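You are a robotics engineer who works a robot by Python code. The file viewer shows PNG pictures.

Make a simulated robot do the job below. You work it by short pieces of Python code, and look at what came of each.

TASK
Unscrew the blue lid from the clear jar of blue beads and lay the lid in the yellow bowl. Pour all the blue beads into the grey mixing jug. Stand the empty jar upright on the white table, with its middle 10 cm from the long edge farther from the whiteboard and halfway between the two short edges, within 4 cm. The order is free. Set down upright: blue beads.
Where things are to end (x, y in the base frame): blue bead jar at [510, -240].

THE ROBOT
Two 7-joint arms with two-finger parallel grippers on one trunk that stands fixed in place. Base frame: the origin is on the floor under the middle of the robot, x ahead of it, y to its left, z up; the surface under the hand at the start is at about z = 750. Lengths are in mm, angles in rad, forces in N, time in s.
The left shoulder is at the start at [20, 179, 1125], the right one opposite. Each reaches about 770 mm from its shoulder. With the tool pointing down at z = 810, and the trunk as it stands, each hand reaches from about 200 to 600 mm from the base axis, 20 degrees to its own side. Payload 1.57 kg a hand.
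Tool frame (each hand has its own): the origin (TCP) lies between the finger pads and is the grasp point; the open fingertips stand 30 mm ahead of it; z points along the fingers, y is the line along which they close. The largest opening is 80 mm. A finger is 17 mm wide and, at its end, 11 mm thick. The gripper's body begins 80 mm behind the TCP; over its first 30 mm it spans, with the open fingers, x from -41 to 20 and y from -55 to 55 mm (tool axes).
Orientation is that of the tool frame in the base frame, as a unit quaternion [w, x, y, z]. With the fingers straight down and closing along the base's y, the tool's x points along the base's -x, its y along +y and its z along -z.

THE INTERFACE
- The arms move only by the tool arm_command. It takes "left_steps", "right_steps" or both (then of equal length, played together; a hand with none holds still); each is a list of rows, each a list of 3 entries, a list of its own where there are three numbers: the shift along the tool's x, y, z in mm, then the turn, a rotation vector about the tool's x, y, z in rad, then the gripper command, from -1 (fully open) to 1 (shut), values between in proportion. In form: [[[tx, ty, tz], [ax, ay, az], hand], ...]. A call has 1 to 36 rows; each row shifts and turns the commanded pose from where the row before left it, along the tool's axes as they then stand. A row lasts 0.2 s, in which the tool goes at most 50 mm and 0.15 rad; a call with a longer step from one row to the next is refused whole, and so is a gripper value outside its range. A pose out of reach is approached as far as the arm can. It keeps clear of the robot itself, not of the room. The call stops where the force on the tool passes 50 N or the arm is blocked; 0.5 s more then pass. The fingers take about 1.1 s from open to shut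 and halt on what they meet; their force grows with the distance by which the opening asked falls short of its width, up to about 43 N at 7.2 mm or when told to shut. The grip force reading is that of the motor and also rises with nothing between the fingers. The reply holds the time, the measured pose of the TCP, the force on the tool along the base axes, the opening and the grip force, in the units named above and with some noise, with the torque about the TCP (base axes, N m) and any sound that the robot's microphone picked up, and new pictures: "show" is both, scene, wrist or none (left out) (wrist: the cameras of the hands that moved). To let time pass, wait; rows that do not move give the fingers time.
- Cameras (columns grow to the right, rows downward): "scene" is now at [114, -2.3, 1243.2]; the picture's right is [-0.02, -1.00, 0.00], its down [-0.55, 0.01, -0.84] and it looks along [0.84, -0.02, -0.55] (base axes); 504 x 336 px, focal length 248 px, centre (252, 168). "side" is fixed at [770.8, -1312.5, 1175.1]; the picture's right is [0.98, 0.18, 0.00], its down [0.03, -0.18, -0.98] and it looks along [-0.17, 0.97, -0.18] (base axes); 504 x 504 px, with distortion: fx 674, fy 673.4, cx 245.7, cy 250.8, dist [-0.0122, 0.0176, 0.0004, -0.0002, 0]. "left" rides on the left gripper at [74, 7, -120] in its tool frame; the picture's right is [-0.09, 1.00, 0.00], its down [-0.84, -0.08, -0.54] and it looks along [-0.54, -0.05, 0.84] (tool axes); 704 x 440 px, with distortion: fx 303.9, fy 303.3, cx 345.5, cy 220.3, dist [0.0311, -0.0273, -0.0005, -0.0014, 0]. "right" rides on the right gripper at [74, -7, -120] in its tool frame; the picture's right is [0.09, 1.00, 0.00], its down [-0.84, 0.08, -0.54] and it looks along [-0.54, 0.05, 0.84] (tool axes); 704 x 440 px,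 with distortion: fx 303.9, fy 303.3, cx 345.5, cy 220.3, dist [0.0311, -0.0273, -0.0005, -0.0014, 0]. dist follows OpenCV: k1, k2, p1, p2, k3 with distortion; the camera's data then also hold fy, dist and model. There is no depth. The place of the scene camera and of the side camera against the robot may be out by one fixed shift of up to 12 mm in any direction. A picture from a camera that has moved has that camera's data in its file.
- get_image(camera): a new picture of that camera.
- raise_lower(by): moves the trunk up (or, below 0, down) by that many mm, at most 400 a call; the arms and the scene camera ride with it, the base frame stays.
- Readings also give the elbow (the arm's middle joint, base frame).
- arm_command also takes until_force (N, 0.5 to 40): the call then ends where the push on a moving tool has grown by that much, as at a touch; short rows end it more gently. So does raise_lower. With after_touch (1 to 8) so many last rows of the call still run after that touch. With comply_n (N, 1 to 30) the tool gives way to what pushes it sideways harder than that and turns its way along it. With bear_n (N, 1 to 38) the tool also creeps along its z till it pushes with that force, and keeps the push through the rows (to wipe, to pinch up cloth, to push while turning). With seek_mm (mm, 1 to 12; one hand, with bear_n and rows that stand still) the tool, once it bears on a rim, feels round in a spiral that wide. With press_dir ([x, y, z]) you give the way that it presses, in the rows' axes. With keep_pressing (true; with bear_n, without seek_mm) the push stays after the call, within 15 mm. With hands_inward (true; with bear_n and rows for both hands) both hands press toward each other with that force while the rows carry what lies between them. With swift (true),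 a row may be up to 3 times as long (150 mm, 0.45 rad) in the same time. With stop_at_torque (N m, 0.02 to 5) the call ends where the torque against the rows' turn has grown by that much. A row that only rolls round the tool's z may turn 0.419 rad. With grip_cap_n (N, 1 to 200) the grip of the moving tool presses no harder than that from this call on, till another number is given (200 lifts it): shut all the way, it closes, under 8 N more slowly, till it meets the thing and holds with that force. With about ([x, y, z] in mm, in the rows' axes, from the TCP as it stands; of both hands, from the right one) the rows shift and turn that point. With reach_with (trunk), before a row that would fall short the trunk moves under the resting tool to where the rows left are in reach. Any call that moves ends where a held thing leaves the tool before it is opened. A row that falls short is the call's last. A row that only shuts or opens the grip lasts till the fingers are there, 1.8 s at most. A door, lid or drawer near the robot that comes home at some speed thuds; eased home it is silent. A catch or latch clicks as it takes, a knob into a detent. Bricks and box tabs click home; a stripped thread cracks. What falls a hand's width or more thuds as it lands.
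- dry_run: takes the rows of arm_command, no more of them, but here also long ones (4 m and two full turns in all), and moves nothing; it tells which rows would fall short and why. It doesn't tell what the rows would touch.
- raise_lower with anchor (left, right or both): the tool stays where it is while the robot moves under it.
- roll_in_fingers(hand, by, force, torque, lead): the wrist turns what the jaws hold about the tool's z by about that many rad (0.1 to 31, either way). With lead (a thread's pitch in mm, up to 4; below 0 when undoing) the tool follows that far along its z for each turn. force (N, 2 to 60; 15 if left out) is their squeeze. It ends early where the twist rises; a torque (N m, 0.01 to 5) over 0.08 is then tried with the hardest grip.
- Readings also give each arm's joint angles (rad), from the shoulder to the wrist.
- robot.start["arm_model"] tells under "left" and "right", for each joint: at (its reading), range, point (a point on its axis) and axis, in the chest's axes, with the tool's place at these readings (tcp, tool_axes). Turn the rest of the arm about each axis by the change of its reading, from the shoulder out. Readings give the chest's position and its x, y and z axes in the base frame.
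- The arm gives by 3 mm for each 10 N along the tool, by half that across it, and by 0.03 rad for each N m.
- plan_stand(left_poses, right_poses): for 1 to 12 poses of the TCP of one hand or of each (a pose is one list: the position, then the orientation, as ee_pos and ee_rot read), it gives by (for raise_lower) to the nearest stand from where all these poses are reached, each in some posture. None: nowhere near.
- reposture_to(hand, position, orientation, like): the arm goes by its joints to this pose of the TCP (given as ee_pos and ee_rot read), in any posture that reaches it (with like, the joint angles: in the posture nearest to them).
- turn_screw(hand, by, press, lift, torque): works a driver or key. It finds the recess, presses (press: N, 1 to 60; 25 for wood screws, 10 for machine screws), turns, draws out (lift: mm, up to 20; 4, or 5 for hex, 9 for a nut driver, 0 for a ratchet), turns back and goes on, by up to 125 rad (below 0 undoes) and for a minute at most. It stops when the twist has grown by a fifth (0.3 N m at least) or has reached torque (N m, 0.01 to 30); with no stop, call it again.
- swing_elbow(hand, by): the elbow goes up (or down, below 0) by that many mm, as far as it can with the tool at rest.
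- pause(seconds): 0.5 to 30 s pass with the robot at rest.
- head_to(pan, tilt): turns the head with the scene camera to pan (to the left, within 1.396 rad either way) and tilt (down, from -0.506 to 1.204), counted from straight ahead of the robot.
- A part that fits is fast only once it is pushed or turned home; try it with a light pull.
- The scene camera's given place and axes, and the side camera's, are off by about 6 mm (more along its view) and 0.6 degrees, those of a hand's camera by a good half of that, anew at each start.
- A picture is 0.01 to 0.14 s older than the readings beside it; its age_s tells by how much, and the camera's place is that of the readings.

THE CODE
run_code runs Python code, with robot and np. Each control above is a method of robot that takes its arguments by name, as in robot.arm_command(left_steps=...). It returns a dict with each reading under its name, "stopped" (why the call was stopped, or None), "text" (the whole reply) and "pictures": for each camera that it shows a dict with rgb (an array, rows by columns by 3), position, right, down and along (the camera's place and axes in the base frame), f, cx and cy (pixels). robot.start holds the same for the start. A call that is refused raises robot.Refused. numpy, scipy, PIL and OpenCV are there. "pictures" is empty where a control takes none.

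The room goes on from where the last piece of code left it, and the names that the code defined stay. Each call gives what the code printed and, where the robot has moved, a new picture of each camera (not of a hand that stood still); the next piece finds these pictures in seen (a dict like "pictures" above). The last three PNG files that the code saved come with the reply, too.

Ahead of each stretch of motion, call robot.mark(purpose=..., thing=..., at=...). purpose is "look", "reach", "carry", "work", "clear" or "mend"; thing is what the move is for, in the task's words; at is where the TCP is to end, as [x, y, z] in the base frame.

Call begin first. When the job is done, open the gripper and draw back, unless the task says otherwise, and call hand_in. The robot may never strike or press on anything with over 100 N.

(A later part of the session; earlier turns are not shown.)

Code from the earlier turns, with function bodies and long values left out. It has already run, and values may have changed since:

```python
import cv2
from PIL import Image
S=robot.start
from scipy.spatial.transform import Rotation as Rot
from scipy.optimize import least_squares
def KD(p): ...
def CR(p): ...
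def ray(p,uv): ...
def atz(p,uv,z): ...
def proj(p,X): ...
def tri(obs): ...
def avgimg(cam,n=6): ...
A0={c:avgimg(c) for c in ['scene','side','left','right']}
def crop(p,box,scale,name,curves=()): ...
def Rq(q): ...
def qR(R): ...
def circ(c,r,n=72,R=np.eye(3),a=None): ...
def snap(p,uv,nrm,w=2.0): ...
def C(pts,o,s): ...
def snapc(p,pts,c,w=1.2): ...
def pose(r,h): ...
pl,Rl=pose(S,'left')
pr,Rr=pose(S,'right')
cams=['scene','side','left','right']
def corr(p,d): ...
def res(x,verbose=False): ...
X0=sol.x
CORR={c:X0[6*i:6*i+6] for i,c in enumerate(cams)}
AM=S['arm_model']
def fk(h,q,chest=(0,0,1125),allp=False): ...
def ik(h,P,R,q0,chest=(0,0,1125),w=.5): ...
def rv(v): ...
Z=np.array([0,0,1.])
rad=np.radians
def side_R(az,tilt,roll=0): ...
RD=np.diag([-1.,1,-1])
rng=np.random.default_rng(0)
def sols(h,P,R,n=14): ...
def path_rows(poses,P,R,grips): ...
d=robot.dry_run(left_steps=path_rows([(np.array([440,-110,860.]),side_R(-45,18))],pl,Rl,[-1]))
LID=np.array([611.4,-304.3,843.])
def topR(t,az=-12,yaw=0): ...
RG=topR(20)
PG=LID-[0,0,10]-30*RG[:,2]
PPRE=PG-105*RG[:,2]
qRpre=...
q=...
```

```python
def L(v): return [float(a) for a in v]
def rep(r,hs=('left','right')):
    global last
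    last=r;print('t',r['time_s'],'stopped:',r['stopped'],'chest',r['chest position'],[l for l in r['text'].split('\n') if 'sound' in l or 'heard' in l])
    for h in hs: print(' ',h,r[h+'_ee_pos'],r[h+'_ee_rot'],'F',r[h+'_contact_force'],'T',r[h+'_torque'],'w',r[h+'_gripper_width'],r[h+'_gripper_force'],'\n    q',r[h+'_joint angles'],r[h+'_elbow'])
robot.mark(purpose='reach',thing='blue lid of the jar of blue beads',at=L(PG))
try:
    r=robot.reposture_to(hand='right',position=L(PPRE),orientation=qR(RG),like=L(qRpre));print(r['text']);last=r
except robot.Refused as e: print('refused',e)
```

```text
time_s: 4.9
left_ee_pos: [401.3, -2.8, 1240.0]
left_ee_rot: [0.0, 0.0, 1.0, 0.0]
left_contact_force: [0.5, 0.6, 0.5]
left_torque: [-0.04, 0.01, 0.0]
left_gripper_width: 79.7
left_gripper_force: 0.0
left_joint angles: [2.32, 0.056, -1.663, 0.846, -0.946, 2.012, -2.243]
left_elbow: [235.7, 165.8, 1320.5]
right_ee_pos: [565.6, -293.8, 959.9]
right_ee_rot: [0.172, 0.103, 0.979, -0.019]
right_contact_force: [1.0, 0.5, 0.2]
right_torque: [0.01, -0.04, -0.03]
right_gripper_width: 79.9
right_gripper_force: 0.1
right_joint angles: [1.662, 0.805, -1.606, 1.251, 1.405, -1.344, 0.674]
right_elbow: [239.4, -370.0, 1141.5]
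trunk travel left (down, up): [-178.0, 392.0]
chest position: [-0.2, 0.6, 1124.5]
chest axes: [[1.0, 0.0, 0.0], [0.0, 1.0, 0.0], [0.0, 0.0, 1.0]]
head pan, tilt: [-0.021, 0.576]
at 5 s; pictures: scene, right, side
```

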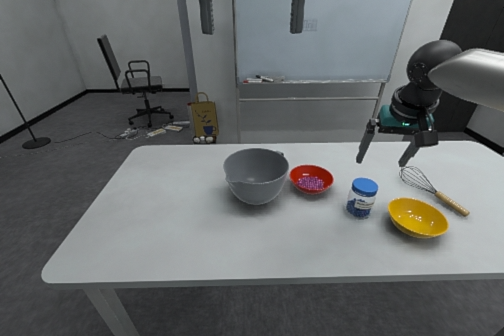

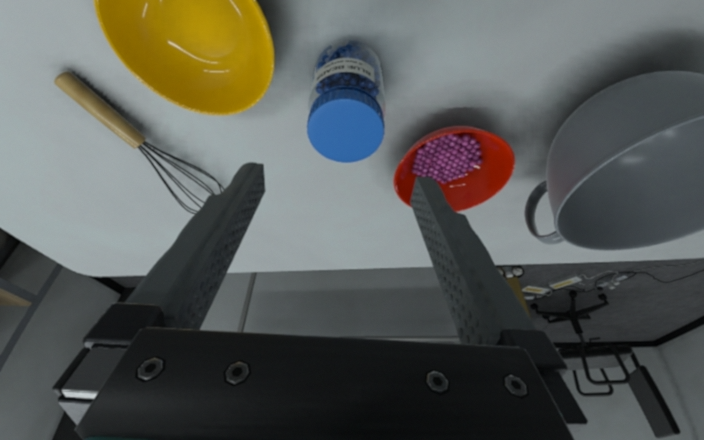

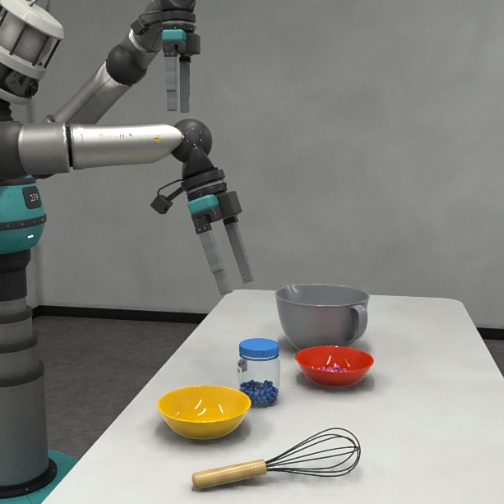

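```python
A1={c:avgimg(c) for c in ['scene','side','right']}
B={c:corr(A1[c],CORR[c]) for c in A1}
p1,R1=pose(last,'right')
def tips(p,R,w=80): return np.array([p+R@[x,s*(w/2+t),30] for s in(-1,1) for t in (0,11) for x in (8.5,-8.5)])
lidc=X0[24:27]
crop(B['right'],(230,20,460,220),5,'a.png',[proj(B['right'],circ(lidc,31.2)),proj(B['right'],tips(p1,R1))])
crop(B['side'],(140,170,300,420),5,'b.png',[proj(B['side'],circ(lidc,31.2)),proj(B['side'],tips(p1,R1))])
crop(B['scene'],(330,100,450,230),8,'c.png',[proj(B['scene'],circ(lidc,31.2)),proj(B['scene'],tips(p1,R1))])
def fitcirc(p,c,r,a=None,w=3,fix='z'):
    a=np.linspace(0,2*np.pi,48,endpoint=False) if a is None else a
    U=proj(p,circ(c,r,a=a));U2=proj(p,circ(c,r,a=a+.01));T=U2-U
    Q=np.array([snap(p,u,(-t[1],t[0]),w) for u,t in zip(U,T)])
    def f(x):
        z,rr=(c[2],x[2]) if fix=='z' else (x[2],r)
        X=np.array([atz(p,q,z) for q in Q]);return np.hypot(X[:,0]-x[0],X[:,1]-x[1])-rr
    s=least_squares(f,[c[0],c[1],r if fix=='z' else c[2]],loss='soft_l1',f_scale=.3);return s.x,np.median(abs(s.fun)),Q
for fx in 'zr': 
    o=fitcirc(B['right'],lidc,31.2,fix=fx);print(o[:2])
Q1=o[2]
```

```text
(array([ 613.122, -303.117,   31.432]), np.float64(0.1760566707491602))
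(array([ 611.93 , -302.918,  843.364]), np.float64(0.18358773117684457))
at 5 s; pictures: a.png, b.png, c.png
```

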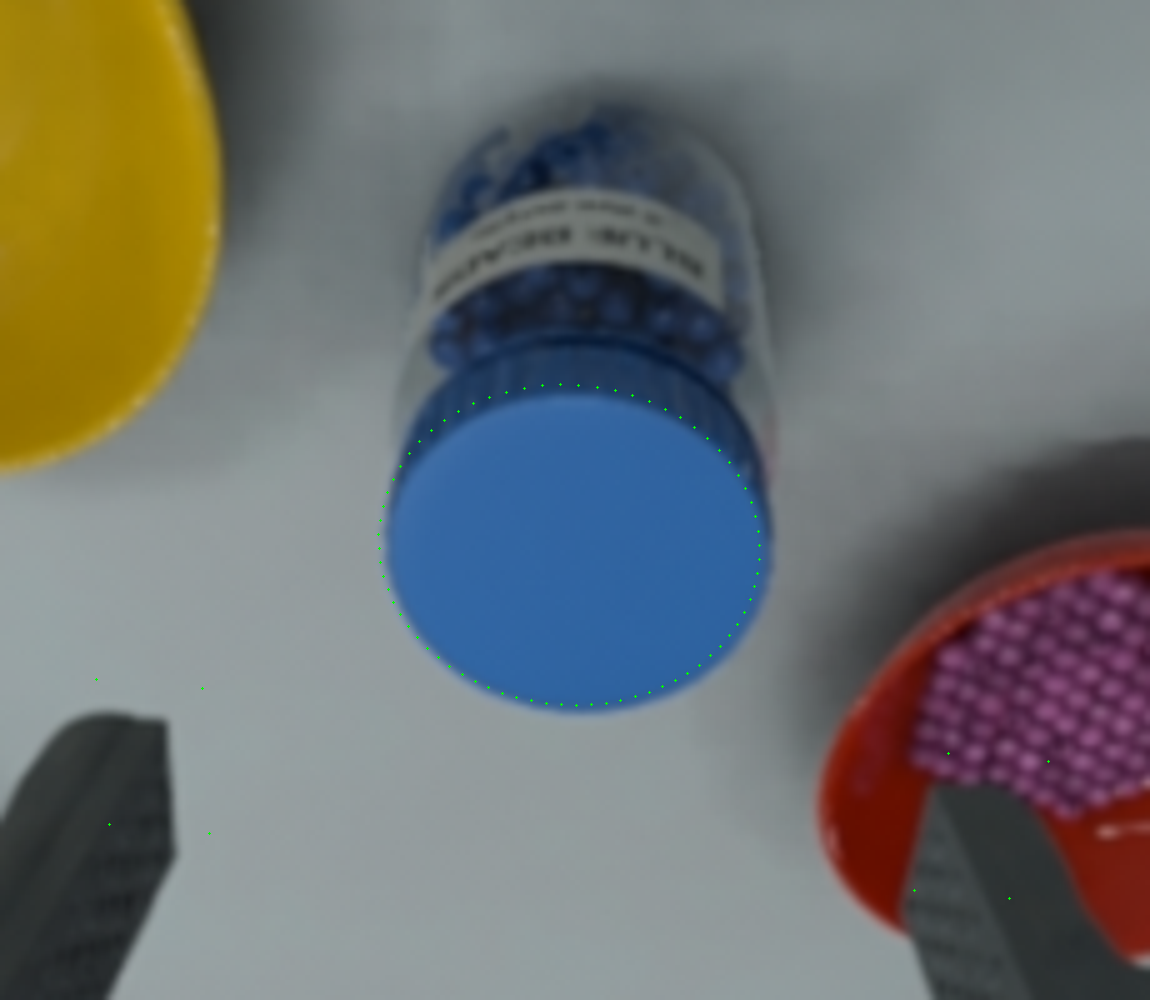

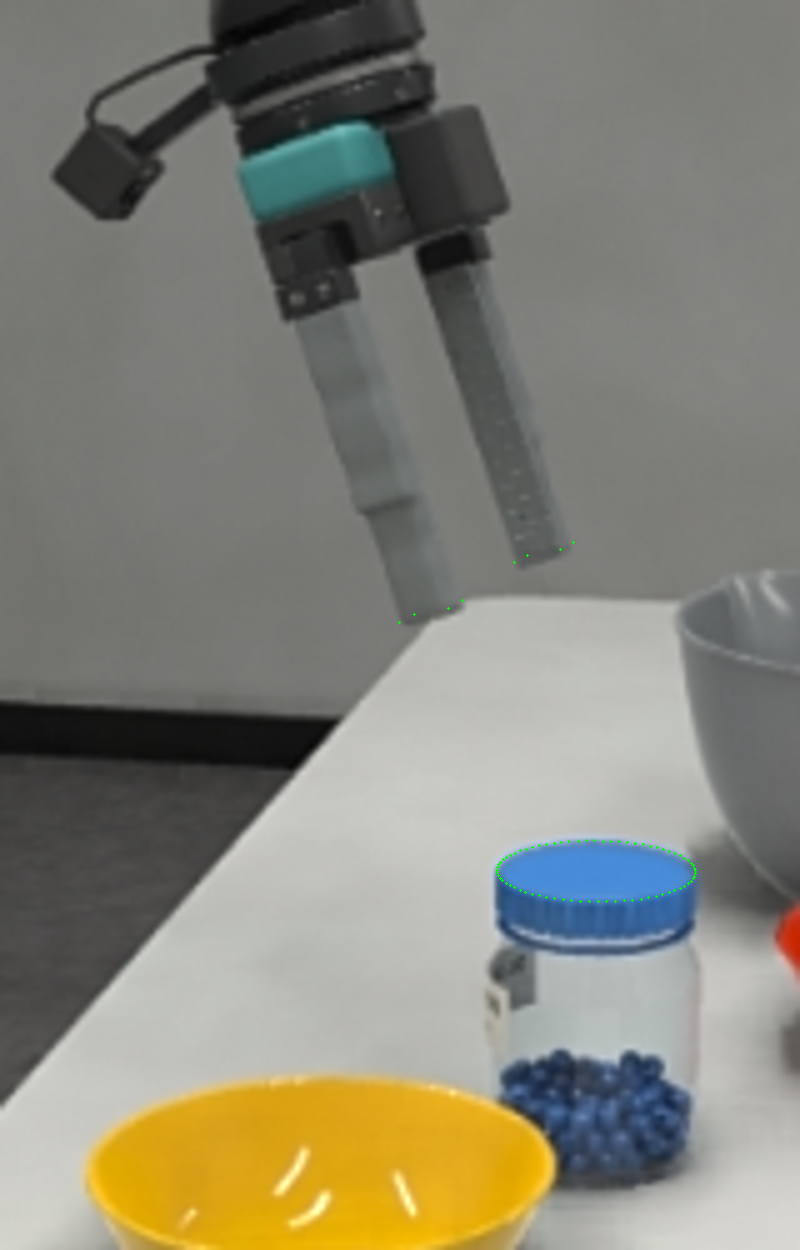

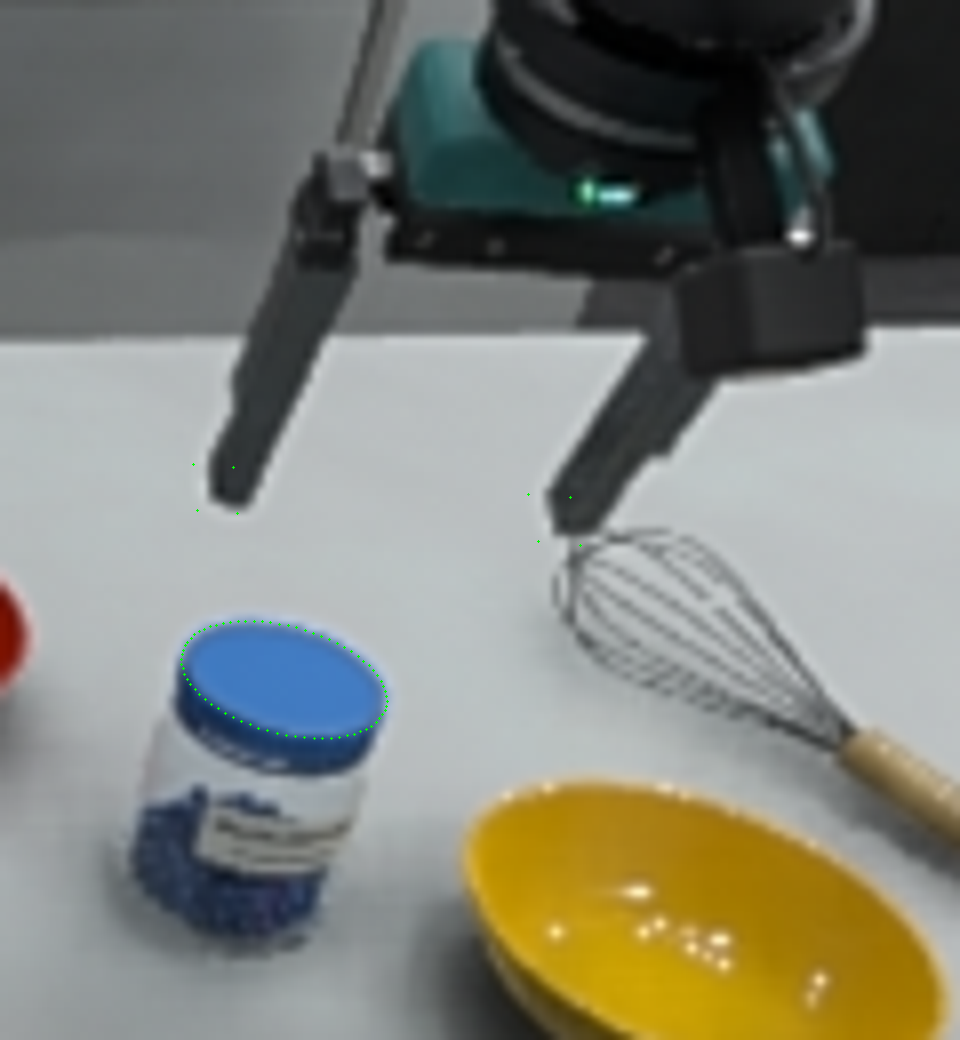

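```python
extra=[]
for X,uv in zip([(8.5,-40),(-8.5,-40),(8.5,40),(-8.5,40)],C([(167,720),(176,857),(930,785),(902,915)],(230,20),5)): extra.append(('right',A1['right'],p1+R1@[X[0],X[1],30],uv,1.0))
for X,uv in zip([(8.5,-40),(-8.5,-40),(8.5,40),(-8.5,40)],[(269,179.7),(275.3,205),(418,166.5),(417,194)]): extra.append(('left',A0['left'],pl+Rl@[X[0],X[1],30],np.array(uv),1.0))
for y,uv in zip((45,-45),C([(230,487),(572,517)],(330,100),8)): extra.append(('scene',A1['scene'],p1+R1@[0,y,30],uv,.8))
for y,uv in zip((40,-50),C([(546,562),(436,616)],(140,170),5)): extra.append(('side',A1['side'],p1+R1@[0,y,30],uv,.7))
Qy=fitcirc(B['right'],X0[28:31],X0[31],a=np.linspace(-1.2,1.3,10))[2]
def res2(x):
    r=list(res(x));cr={c:x[6*i:6*i+6] for i,c in enumerate(cams)}
    for c,p,X,uv,s in extra: r+=list((proj(corr(p,cr[c]),X)[0]-uv)/s)
    p=corr(A1['right'],cr['right'])
    for Q,k in ((Q1[::5],24),(Qy,28)):
        for q in Q:
            X=atz(p,q,x[k+2]);r.append((np.hypot(X[0]-x[k],X[1]-x[k+1])-x[k+3])/.5)
    return np.array(r)
sol=least_squares(res2,X0,loss='soft_l1',x_scale='jac');X1=sol.x
print(X1[:24].reshape(4,6));print(X1[24:40].reshape(4,4));print(X1[40:]);print(sol.fun[-44:].round(1))
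CORR={c:X1[6*i:6*i+6] for i,c in enumerate(cams)}
B={c:corr(A1[c],CORR[c]) for c in A1};lidc=X1[24:27]
crop(B['side'],(220,328,300,418),10,'a.png',[proj(B['side'],circ(lidc-[0,0,d],r)) for d,r in ((0,31.3),(12,31.3),(19,31),(28,33.5),(85,33.5),(93,29))])
```

```text
[[-3.614 10.657 -3.607 -0.012 -0.003  0.004]
 [-0.759  5.57   6.022  0.007 -0.    -0.006]
 [ 1.588 -1.121 -1.479 -0.003 -0.003  0.003]
 [ 2.31  -2.487  1.685 -0.01   0.002  0.001]]
[[ 610.988 -300.01   841.633   31.062]
 [ 551.402 -419.681  788.269   66.224]
 [ 723.582 -190.132  789.036   66.63 ]
 [ 690.197  -18.293  859.119   91.095]]
[ 749.232  413.309 1017.306 -953.598  460.666    0.002]
[ 1.1 -0.7  1.   0.7 -0.4 -0.7 -1.4  0.6  1.  -0.7  1.5  0.7 -0.6 -0.3 -0.6  0.3  0.2  0.1 -0.6  0.1 -2.4 -0.9 -3.2  0.5  0.3  0.   0.3  0.5 -0.7
 -0.5  5.5 -0.1 -0.8 -0.3 -4.2  0.5  1.   0.6  0.6  0.2 -1.7  0.4  0.6  0.6]
at 5 s; pictures: a.png
```

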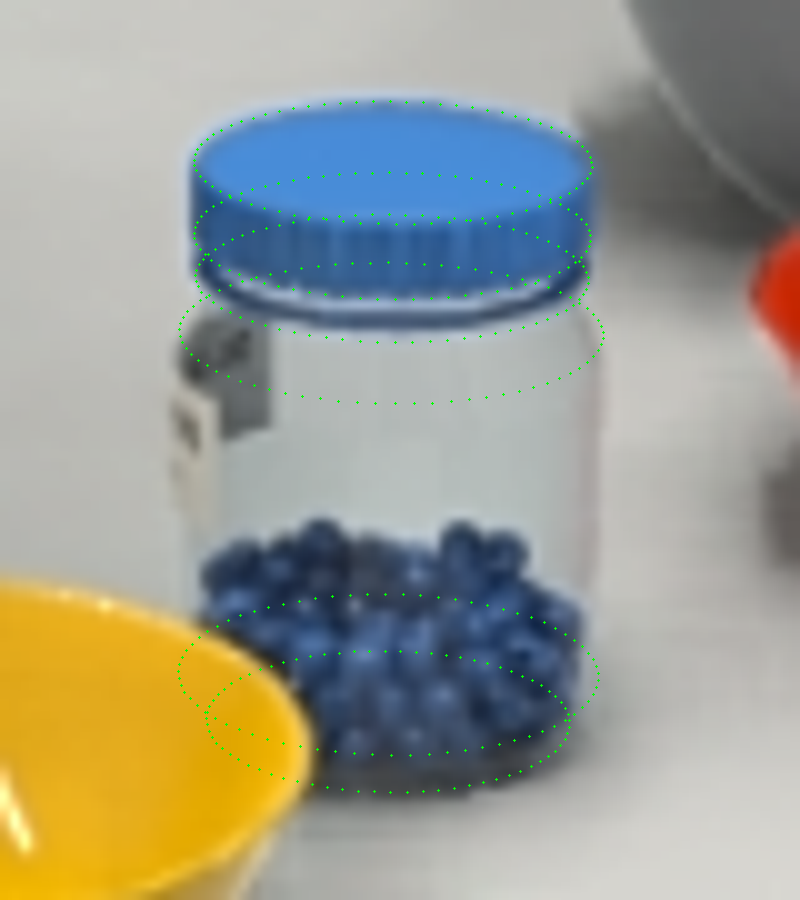

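```python
from scipy.spatial.transform import Slerp, RotationSpline
from scipy.interpolate import PchipInterpolator
def ease(n):
    t=np.arange(1,n+1)/n;return t*t*(3-2*t)
def spline(wps,n,ez=True):
    Ps=np.array([w[0] for w in wps],float);Rs=Rot.from_matrix([w[1] for w in wps])
    d=np.maximum(np.linalg.norm(np.diff(Ps,axis=0),axis=1),200*(Rs[1:]*Rs[:-1].inv()).magnitude())+1e-6
    s=np.r_[0,np.cumsum(d)];s/=s[-1];t=np.clip(ease(n) if ez else np.arange(1,n+1)/n,0,1)
    return list(zip(PchipInterpolator(s,Ps)(t),Slerp(s,Rs)(t).as_matrix()))
def mk(h,wps,n,g,start=None,ez=True):
    P,R=start or pose(last,h);ps=spline([(P,R)]+wps,n,ez)
    rows=path_rows(ps,P,R,np.broadcast_to(g,(n,)))
    assert max(np.linalg.norm(r[0]) for r in rows)<50 and max(np.linalg.norm(r[1]) for r in rows)<.15,(max(np.linalg.norm(r[0]) for r in rows),max(np.linalg.norm(r[1]) for r in rows))
    return rows
def hold(g,n=1): return [[[0,0,0],[0,0,0],g] for _ in range(n)]
def gw(w): return 1-w/40.
LID=np.array([611,-300.5,842.])
PG=LID-[0,0,14]-30*RG[:,2]+np.array([np.cos(rad(12)),-np.sin(rad(12)),0])*2.5
rows=mk('right',[(PG,RG)],10,-1)
print(PG,robot.dry_run(right_steps=rows)['text'])
robot.mark(purpose='reach',thing='blue lid of the jar of blue beads',at=L(PG))
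rep(robot.arm_command(right_steps=rows),['right'])
def look(c,n=4): return corr(avgimg(c,n),CORR[c])
B={c:look(c) for c in ['side','right','scene']};p1,R1=pose(last,'right')
crop(B['right'],(230,80,460,280),5,'a.png',[proj(B['right'],circ(LID,31.2)),proj(B['right'],tips(p1,R1))])
crop(B['side'],(200,290,320,420),8,'b.png',[proj(B['side'],circ(LID,31.2)),proj(B['side'],tips(p1,R1))])
```

```text
[ 603.409 -298.886  856.191] every row is in reach
t 7.1 stopped: None chest [-0.2, 0.5, 1124.6] []
  right [603.1, -300.0, 857.0] [0.172, 0.103, 0.979, -0.018] F [-0.7, -0.3, -1.2] T [-0.05, -0.01, 0.02] w 79.9 0.0 
    q [1.443, 0.634, -1.59, 0.901, 1.374, -1.126, 0.529] [269.1, -329.9, 1093.2]
at 7 s; pictures: scene, right, side, a.png, b.png
```

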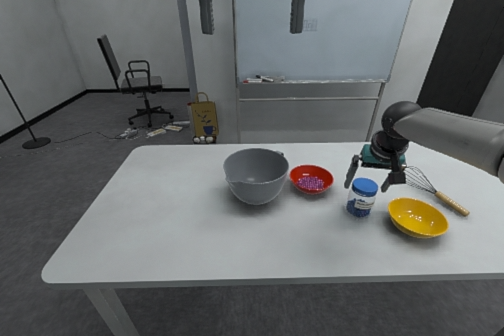

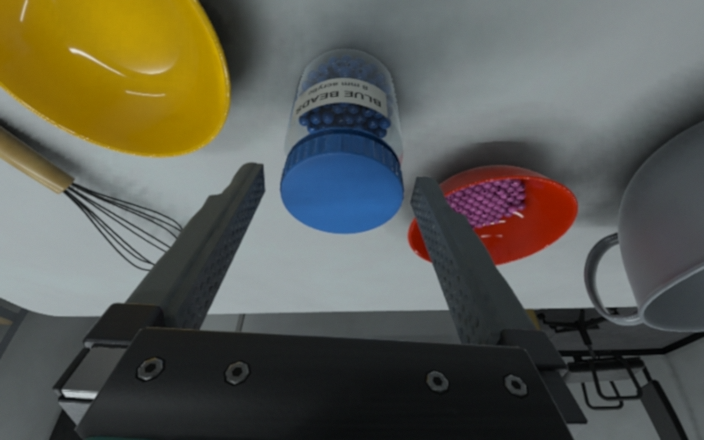

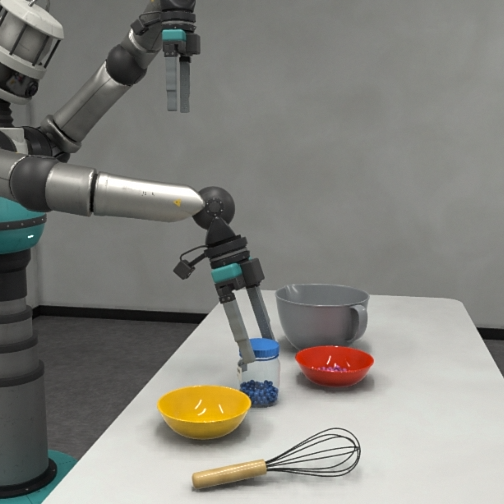

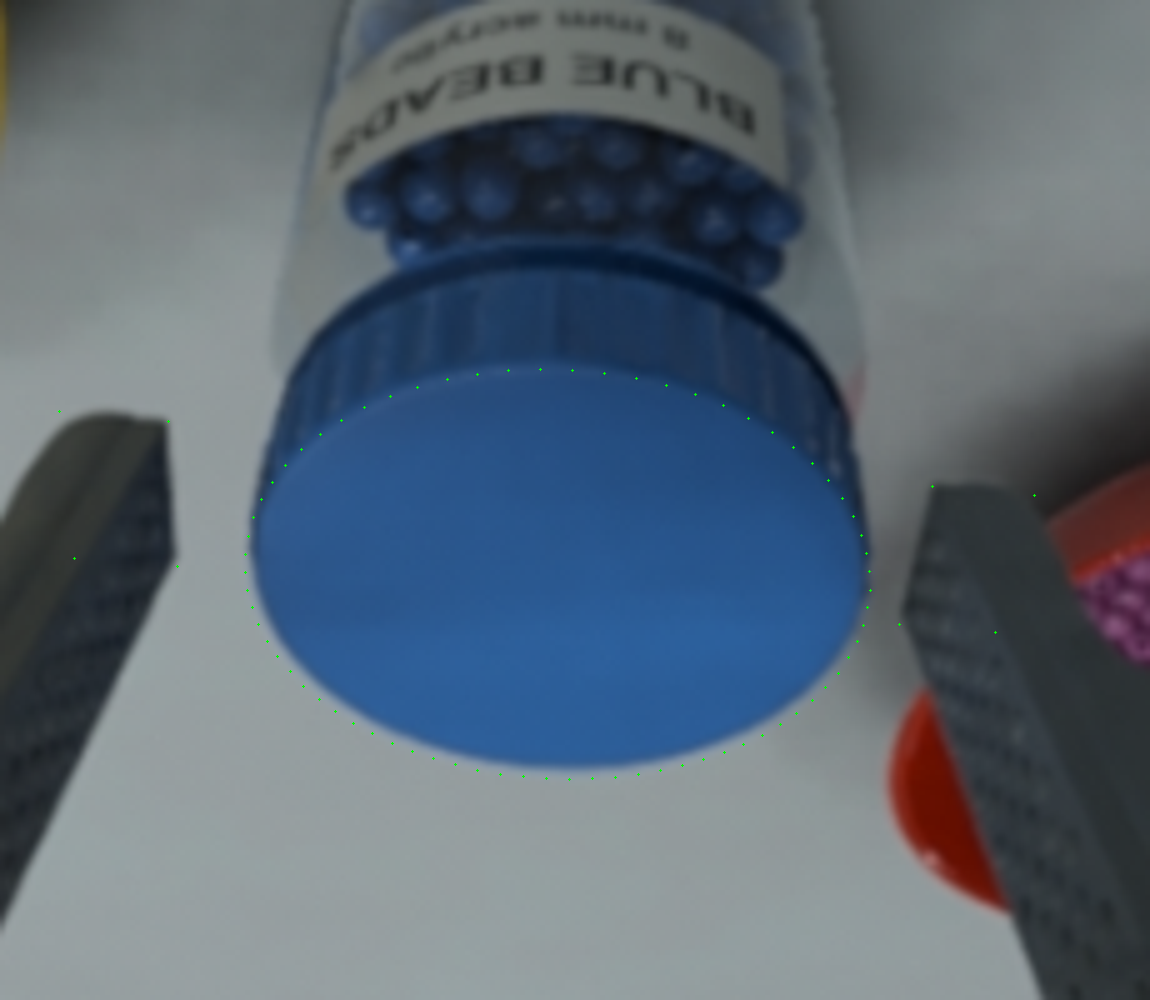

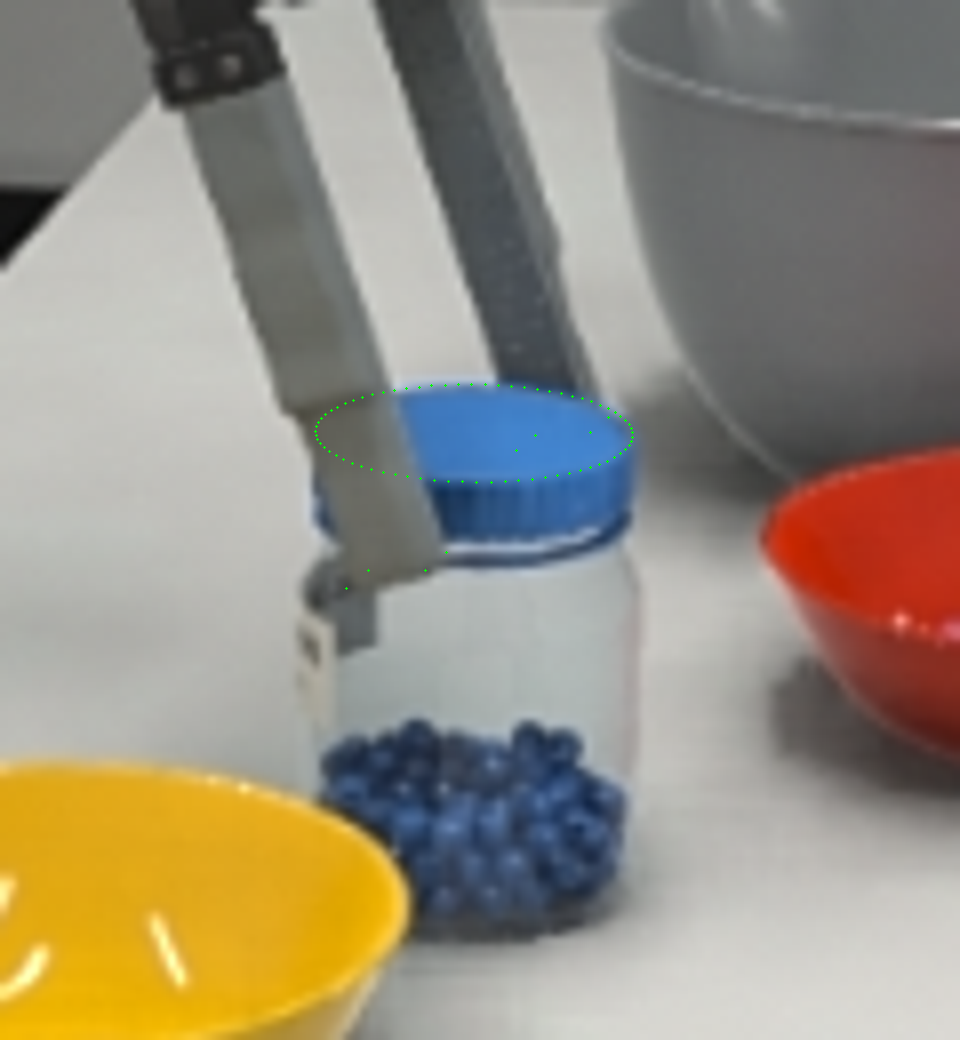

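```python
rep(robot.arm_command(right_steps=[[[0,1.0,0.5],[0,0,0],gw(70)]]+hold(1,1),grip_cap_n=35),['right'])
pG,RGm=pose(last,'right')
b=look('right');o=fitcirc(b,LID,31.0);print(o[:2]);
LID=np.r_[o[0][:2],842.];lid_in_R=RGm.T@(LID-pG);print(lid_in_R)
H=np.array([500,-170.]);AZ=-45;TILT=13
q0=np.array(last['left_joint angles'])
for W in ([440,-110,890],[430,-80,890],[430,-60,890]):
    qw,e=ik('left',W,side_R(AZ,TILT),np.array([1.3,.4,-1.8,1.9,-.5,-.8,-1.2]))
    print(W,qw,e);print(np.array([(lambda P,R:P+30*R[:,2])(*fk('left',q0+(qw-q0)*s)) for s in np.linspace(0,1,8)]).round().tolist())
```

```text
t 8.2 stopped: None chest [-0.2, 0.6, 1124.6] []
  right [603.8, -298.7, 856.2] [0.173, 0.102, 0.979, -0.017] F [-0.3, -0.1, -0.1] T [0.0, 0.03, 0.01] w 60.6 33.8 
    q [1.442, 0.634, -1.59, 0.904, 1.372, -1.126, 0.534] [269.1, -329.9, 1093.2]
(array([ 608.564, -300.09 ,   30.253]), np.float64(0.12326821629430462))
[ 0.214 -0.408 15.035]
[440, -110, 890] [ 1.295  0.457 -1.944  1.942 -0.456 -0.799 -1.302] 0.0003384474233371004
[[401.0, -2.0, 1213.0], [440.0, -69.0, 1142.0], [457.0, -131.0, 1085.0], [462.0, -179.0, 1042.0], [464.0, -207.0, 1009.0], [468.0, -208.0, 976.0], [470.0, -183.0, 936.0], [461.0, -131.0, 883.0]]
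[430, -80, 890] [ 1.29   0.565 -1.959  2.028 -0.507 -0.786 -1.296] 0.0003530358413717348
[[401.0, -2.0, 1213.0], [442.0, -62.0, 1141.0], [460.0, -118.0, 1081.0], [465.0, -162.0, 1036.0], [464.0, -185.0, 1001.0], [465.0, -183.0, 969.0], [463.0, -155.0, 931.0], [451.0, -101.0, 883.0]]
[430, -60, 890] [ 1.289  0.635 -1.962  2.055 -0.544 -0.749 -1.281] 0.00040604156448593163
[[401.0, -2.0, 1213.0], [444.0, -57.0, 1141.0], [464.0, -108.0, 1080.0], [469.0, -147.0, 1033.0], [469.0, -168.0, 997.0], [468.0, -165.0, 964.0], [464.0, -135.0, 928.0], [451.0, -81.0, 883.0]]
at 8 s; pictures: scene, right, side
```

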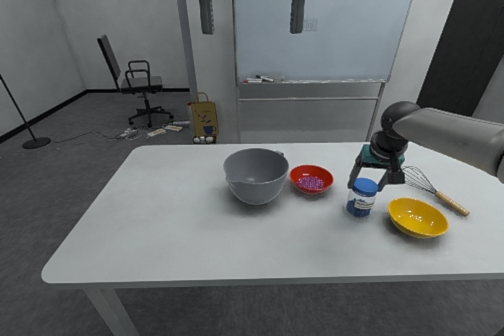

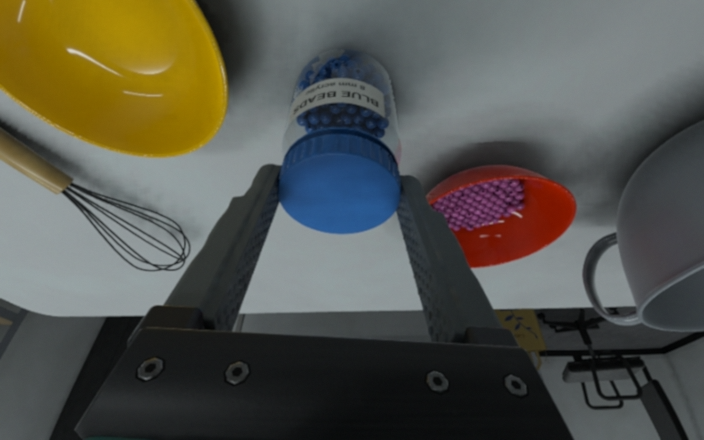

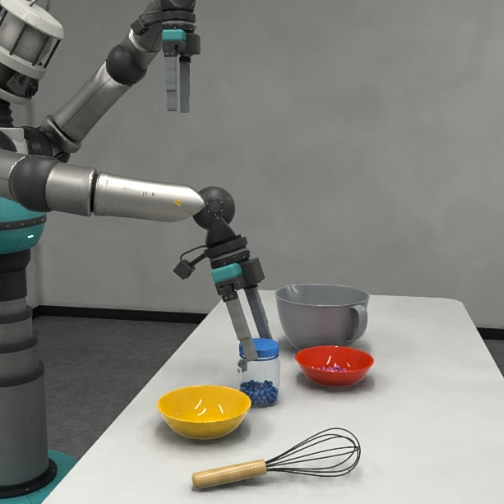

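```python
W=[430,-85,890];RL=side_R(AZ,TILT)
qw,e=ik('left',W,RL,np.array([1.3,.4,-1.8,1.9,-.5,-.8,-1.2]))
robot.mark(purpose='reach',thing='clear jar of blue beads',at=[500,-170,836])
rep(robot.reposture_to(hand='left',position=L(W),orientation=qR(RL),like=L(qw)))
```

```text
t 12.2 stopped: None chest [-0.2, 0.6, 1124.6] []
  left [430.5, -85.2, 891.0] [0.239, 0.724, -0.301, 0.573] F [0.1, -0.3, 0.4] T [0.0, 0.0, 0.02] w 79.7 0.1 
    q [1.253, 0.562, -1.908, 2.021, -0.475, -0.773, -1.354] [266.9, 311.1, 1032.2]
  right [603.8, -298.7, 856.2] [0.173, 0.102, 0.979, -0.017] F [-0.8, 0.8, 0.3] T [0.0, 0.02, -0.05] w 60.4 33.5 
    q [1.442, 0.634, -1.59, 0.904, 1.372, -1.126, 0.532] [269.1, -329.9, 1093.2]
at 12 s; pictures: scene, left, side
```

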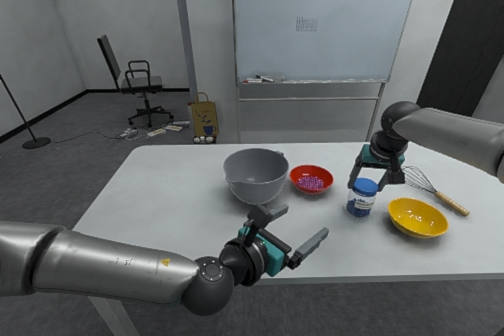

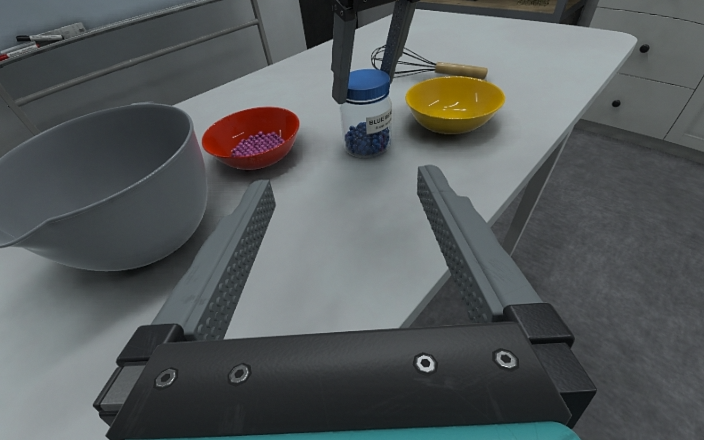

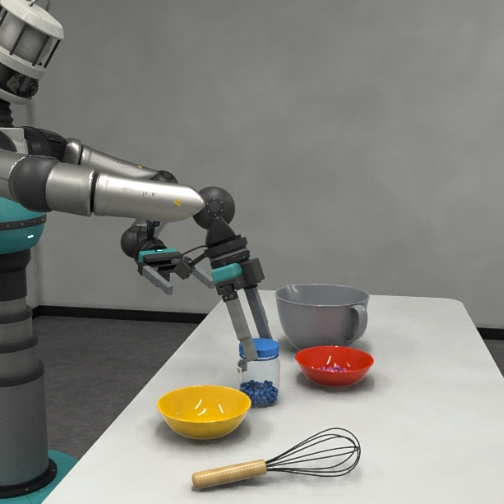

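```python
A2=avgimg('left');b=corr(A2,CORR['left'])
LID=np.array([610,-300.2,841.5]);lid_in_R=RGm.T@(LID-pG)
crop(b,(180,20,520,180),4,'c.png',[proj(b,circ(LID,31.2)),proj(b,circ(LID-[0,0,92.5],29)),proj(b,circ(X1[28:31],X1[31])),proj(b,circ(X1[32:35],X1[35])),proj(b,circ(X1[36:39],X1[39]))])
LIFT=40;d=np.r_[H-LID[:2],LIFT]
u=np.array([np.cos(rad(AZ)),np.sin(rad(AZ)),0]);HL=np.r_[H,749+LIFT+44]
rr=mk('right',[(pG+[0,0,22],RGm),(pG+d*[.25,.25,1],RGm),(pG+d,RGm)],14,1)
rl=mk('left',[(HL-62*u,RL)],14,-1)
print(robot.dry_run(right_steps=rr,left_steps=rl)['text'])
robot.mark(purpose='carry',thing='clear jar of blue beads',at=L(pG+d))
rep(robot.arm_command(right_steps=rr,left_steps=rl))
B={c:look(c) for c in ['side','left']};p1,R1=pose(last,'right');p2,R2=pose(last,'left');LH=p1+R1@lid_in_R;print(LH)
def jarcurves(p,top,R=np.eye(3)): return [proj(p,circ(top-d*R[:,2],r,R=R)) for d,r in ((0,31.2),(12,31.2),(85,33.5),(92.5,29))]
crop(B['left'],(230,20,460,250),5,'a.png',jarcurves(B['left'],LH)+[proj(B['left'],tips(p2,R2))])
crop(B['side'],(130,240,260,370),8,'b.png',jarcurves(B['side'],LH)+[proj(B['side'],tips(p2,R2))])
```

```text
every row is in reach
t 14.4 stopped: stopped in row 8 (right hand): the held thing left the tool; the commanded pose is now the measured one chest [-0.0, 0.4, 1124.7] []
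  left [445.5, -107.4, 857.4] [0.239, 0.724, -0.301, 0.573] F [0.5, 0.2, -0.2] T [-0.01, 0.01, 0.0] w 79.7 0.0 
    q [1.185, 0.454, -1.908, 1.847, -0.557, -0.735, -1.286] [268.8, 283.3, 1013.4]
  right [549.5, -234.5, 895.4] [0.174, 0.103, 0.979, -0.016] F [-0.4, 1.1, 0.7] T [0.02, 0.01, 0.01] w 30.7 0.0 
    q [1.55, 0.766, -1.646, 1.421, 1.293, -1.257, 0.923] [249.8, -361.6, 1116.8]
[ 555.73  -235.979  880.711]
at 15 s; pictures: scene, right, left, side, c.png, a.png, b.png
```

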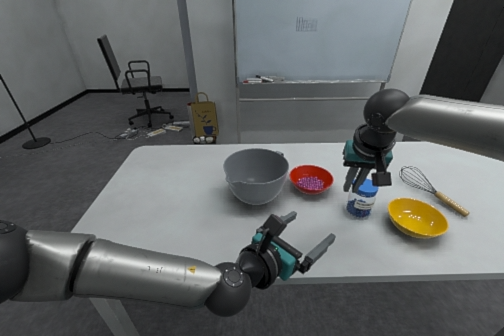

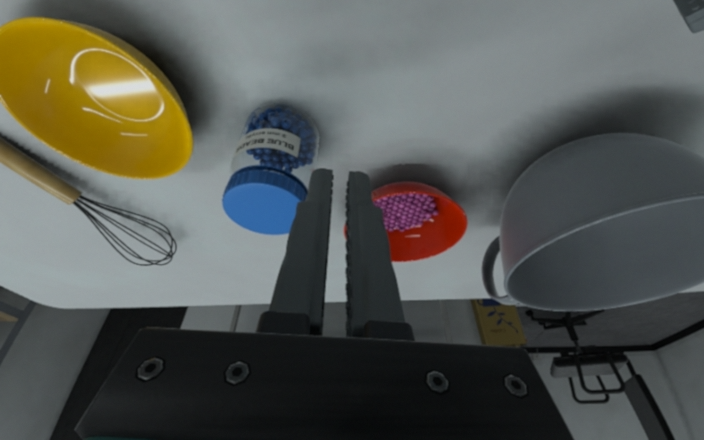

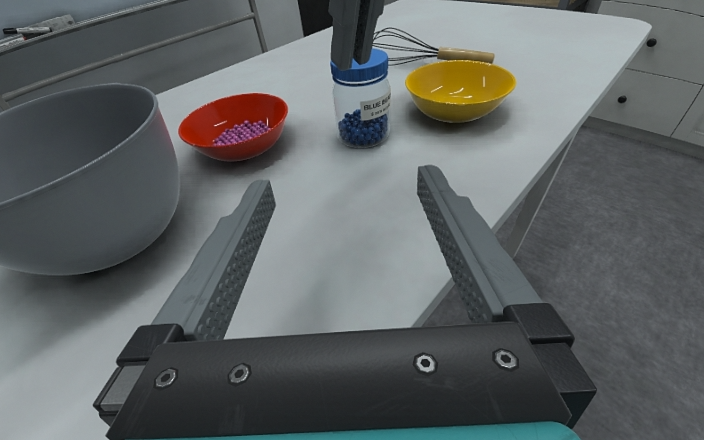

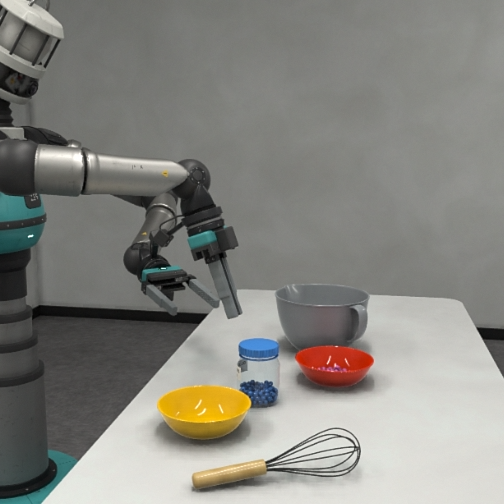

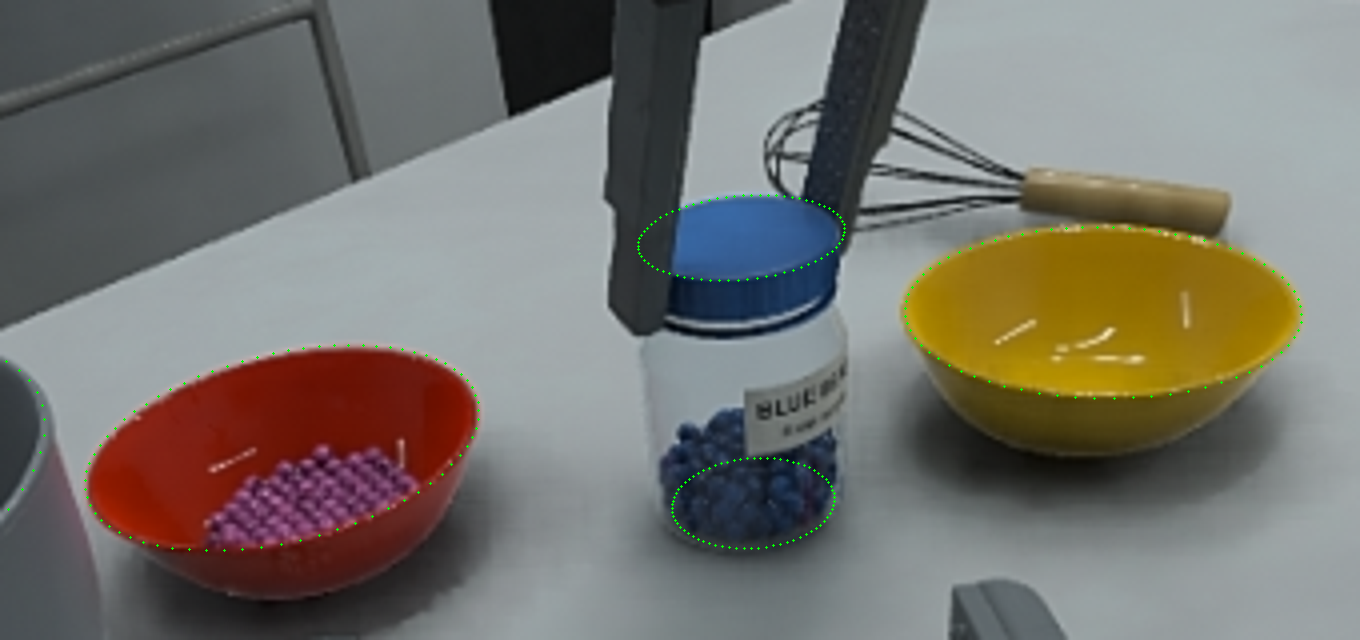

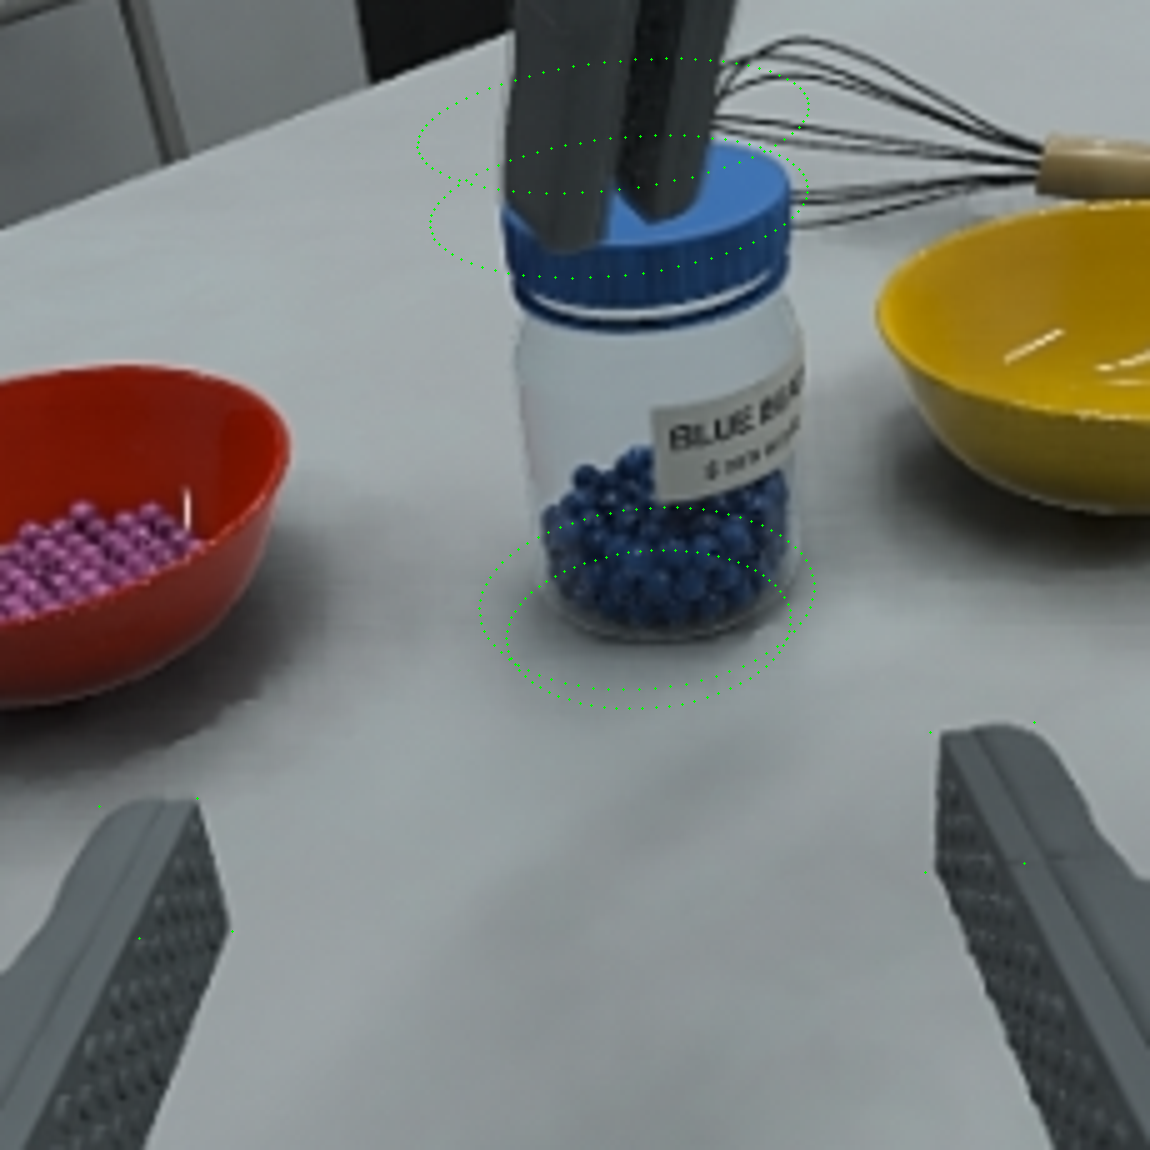

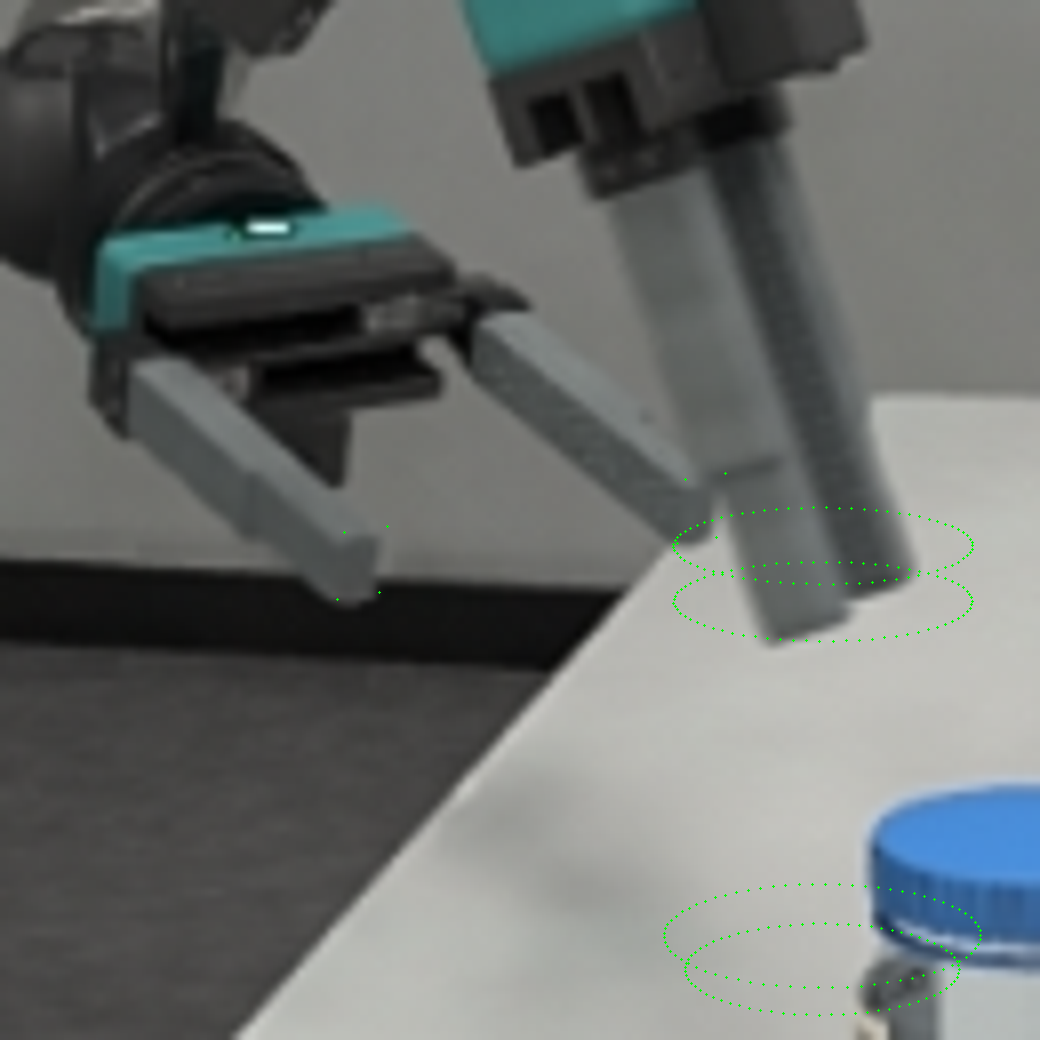

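```python
print(last['text']);print(rr[:4])
A3={c:avgimg(c) for c in cams};B={c:corr(A3[c],CORR[c]) for c in cams}
im=np.hstack([A1['side']['rgb'][328:418,220:300],A3['side']['rgb'][328:418,220:300]]);Image.fromarray(im).resize((1440,810),Image.BICUBIC).save('a.png')
crop(B['right'],(200,80,440,340),4,'b.png',jarcurves(B['right'],LID))
crop(B['left'],(300,0,430,160),7,'c.png',jarcurves(B['left'],LID))
```

```text
time_s: 14.4
left_ee_pos: [445.5, -107.4, 857.4]
left_ee_rot: [0.239, 0.724, -0.301, 0.573]
left_contact_force: [0.5, 0.2, -0.2]
left_torque: [-0.01, 0.01, 0.0]
left_gripper_width: 79.7
left_gripper_force: 0.0
left_joint angles: [1.185, 0.454, -1.908, 1.847, -0.557, -0.735, -1.286]
left_elbow: [268.8, 283.3, 1013.4]
right_ee_pos: [549.5, -234.5, 895.4]
right_ee_rot: [0.174, 0.103, 0.979, -0.016]
right_contact_force: [-0.4, 1.1, 0.7]
right_torque: [0.02, 0.01, 0.01]
right_gripper_width: 30.7
right_gripper_force: 0.0
right_joint angles: [1.55, 0.766, -1.646, 1.421, 1.293, -1.257, 0.923]
right_elbow: [249.8, -361.6, 1116.8]
left joints allow a turn about the tool's z of: [2.269, -4.887]
right joints allow a turn about the tool's z of: [2.094, -3.84]
trunk travel left (down, up): [-178.0, 392.0]
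chest position: [-0.0, 0.4, 1124.7]
chest axes: [[1.0, 0.0, 0.0001], [0.0, 1.0, 0.0001], [-0.0001, -0.0001, 1.0]]
head pan, tilt: [-0.021, 0.576]
stopped in row 8 (right hand): the held thing left the tool; the commanded pose is now the measured one
[[[-1.1702993454932697, 0.006860335378108525, -3.2100179536131037], [6.830473686658678e-18, -5.383214203173171e-17, 1.3551007361088448e-17], 1.0], [[-3.1183614968503095, 0.018279943316174965, -8.553364085259918], [0.0, 0.0, 0.0], 1.0], [[-3.442063376053629, 0.05203969951074916, -9.559766829790998], [0.0, 0.0, 0.0], 1.0], [[3.737943984184169, 5.6103675823847245, -10.697915066922773], [0.0, 0.0, 0.0], 1.0]]
at 15 s; pictures: a.png, b.png, c.png
```

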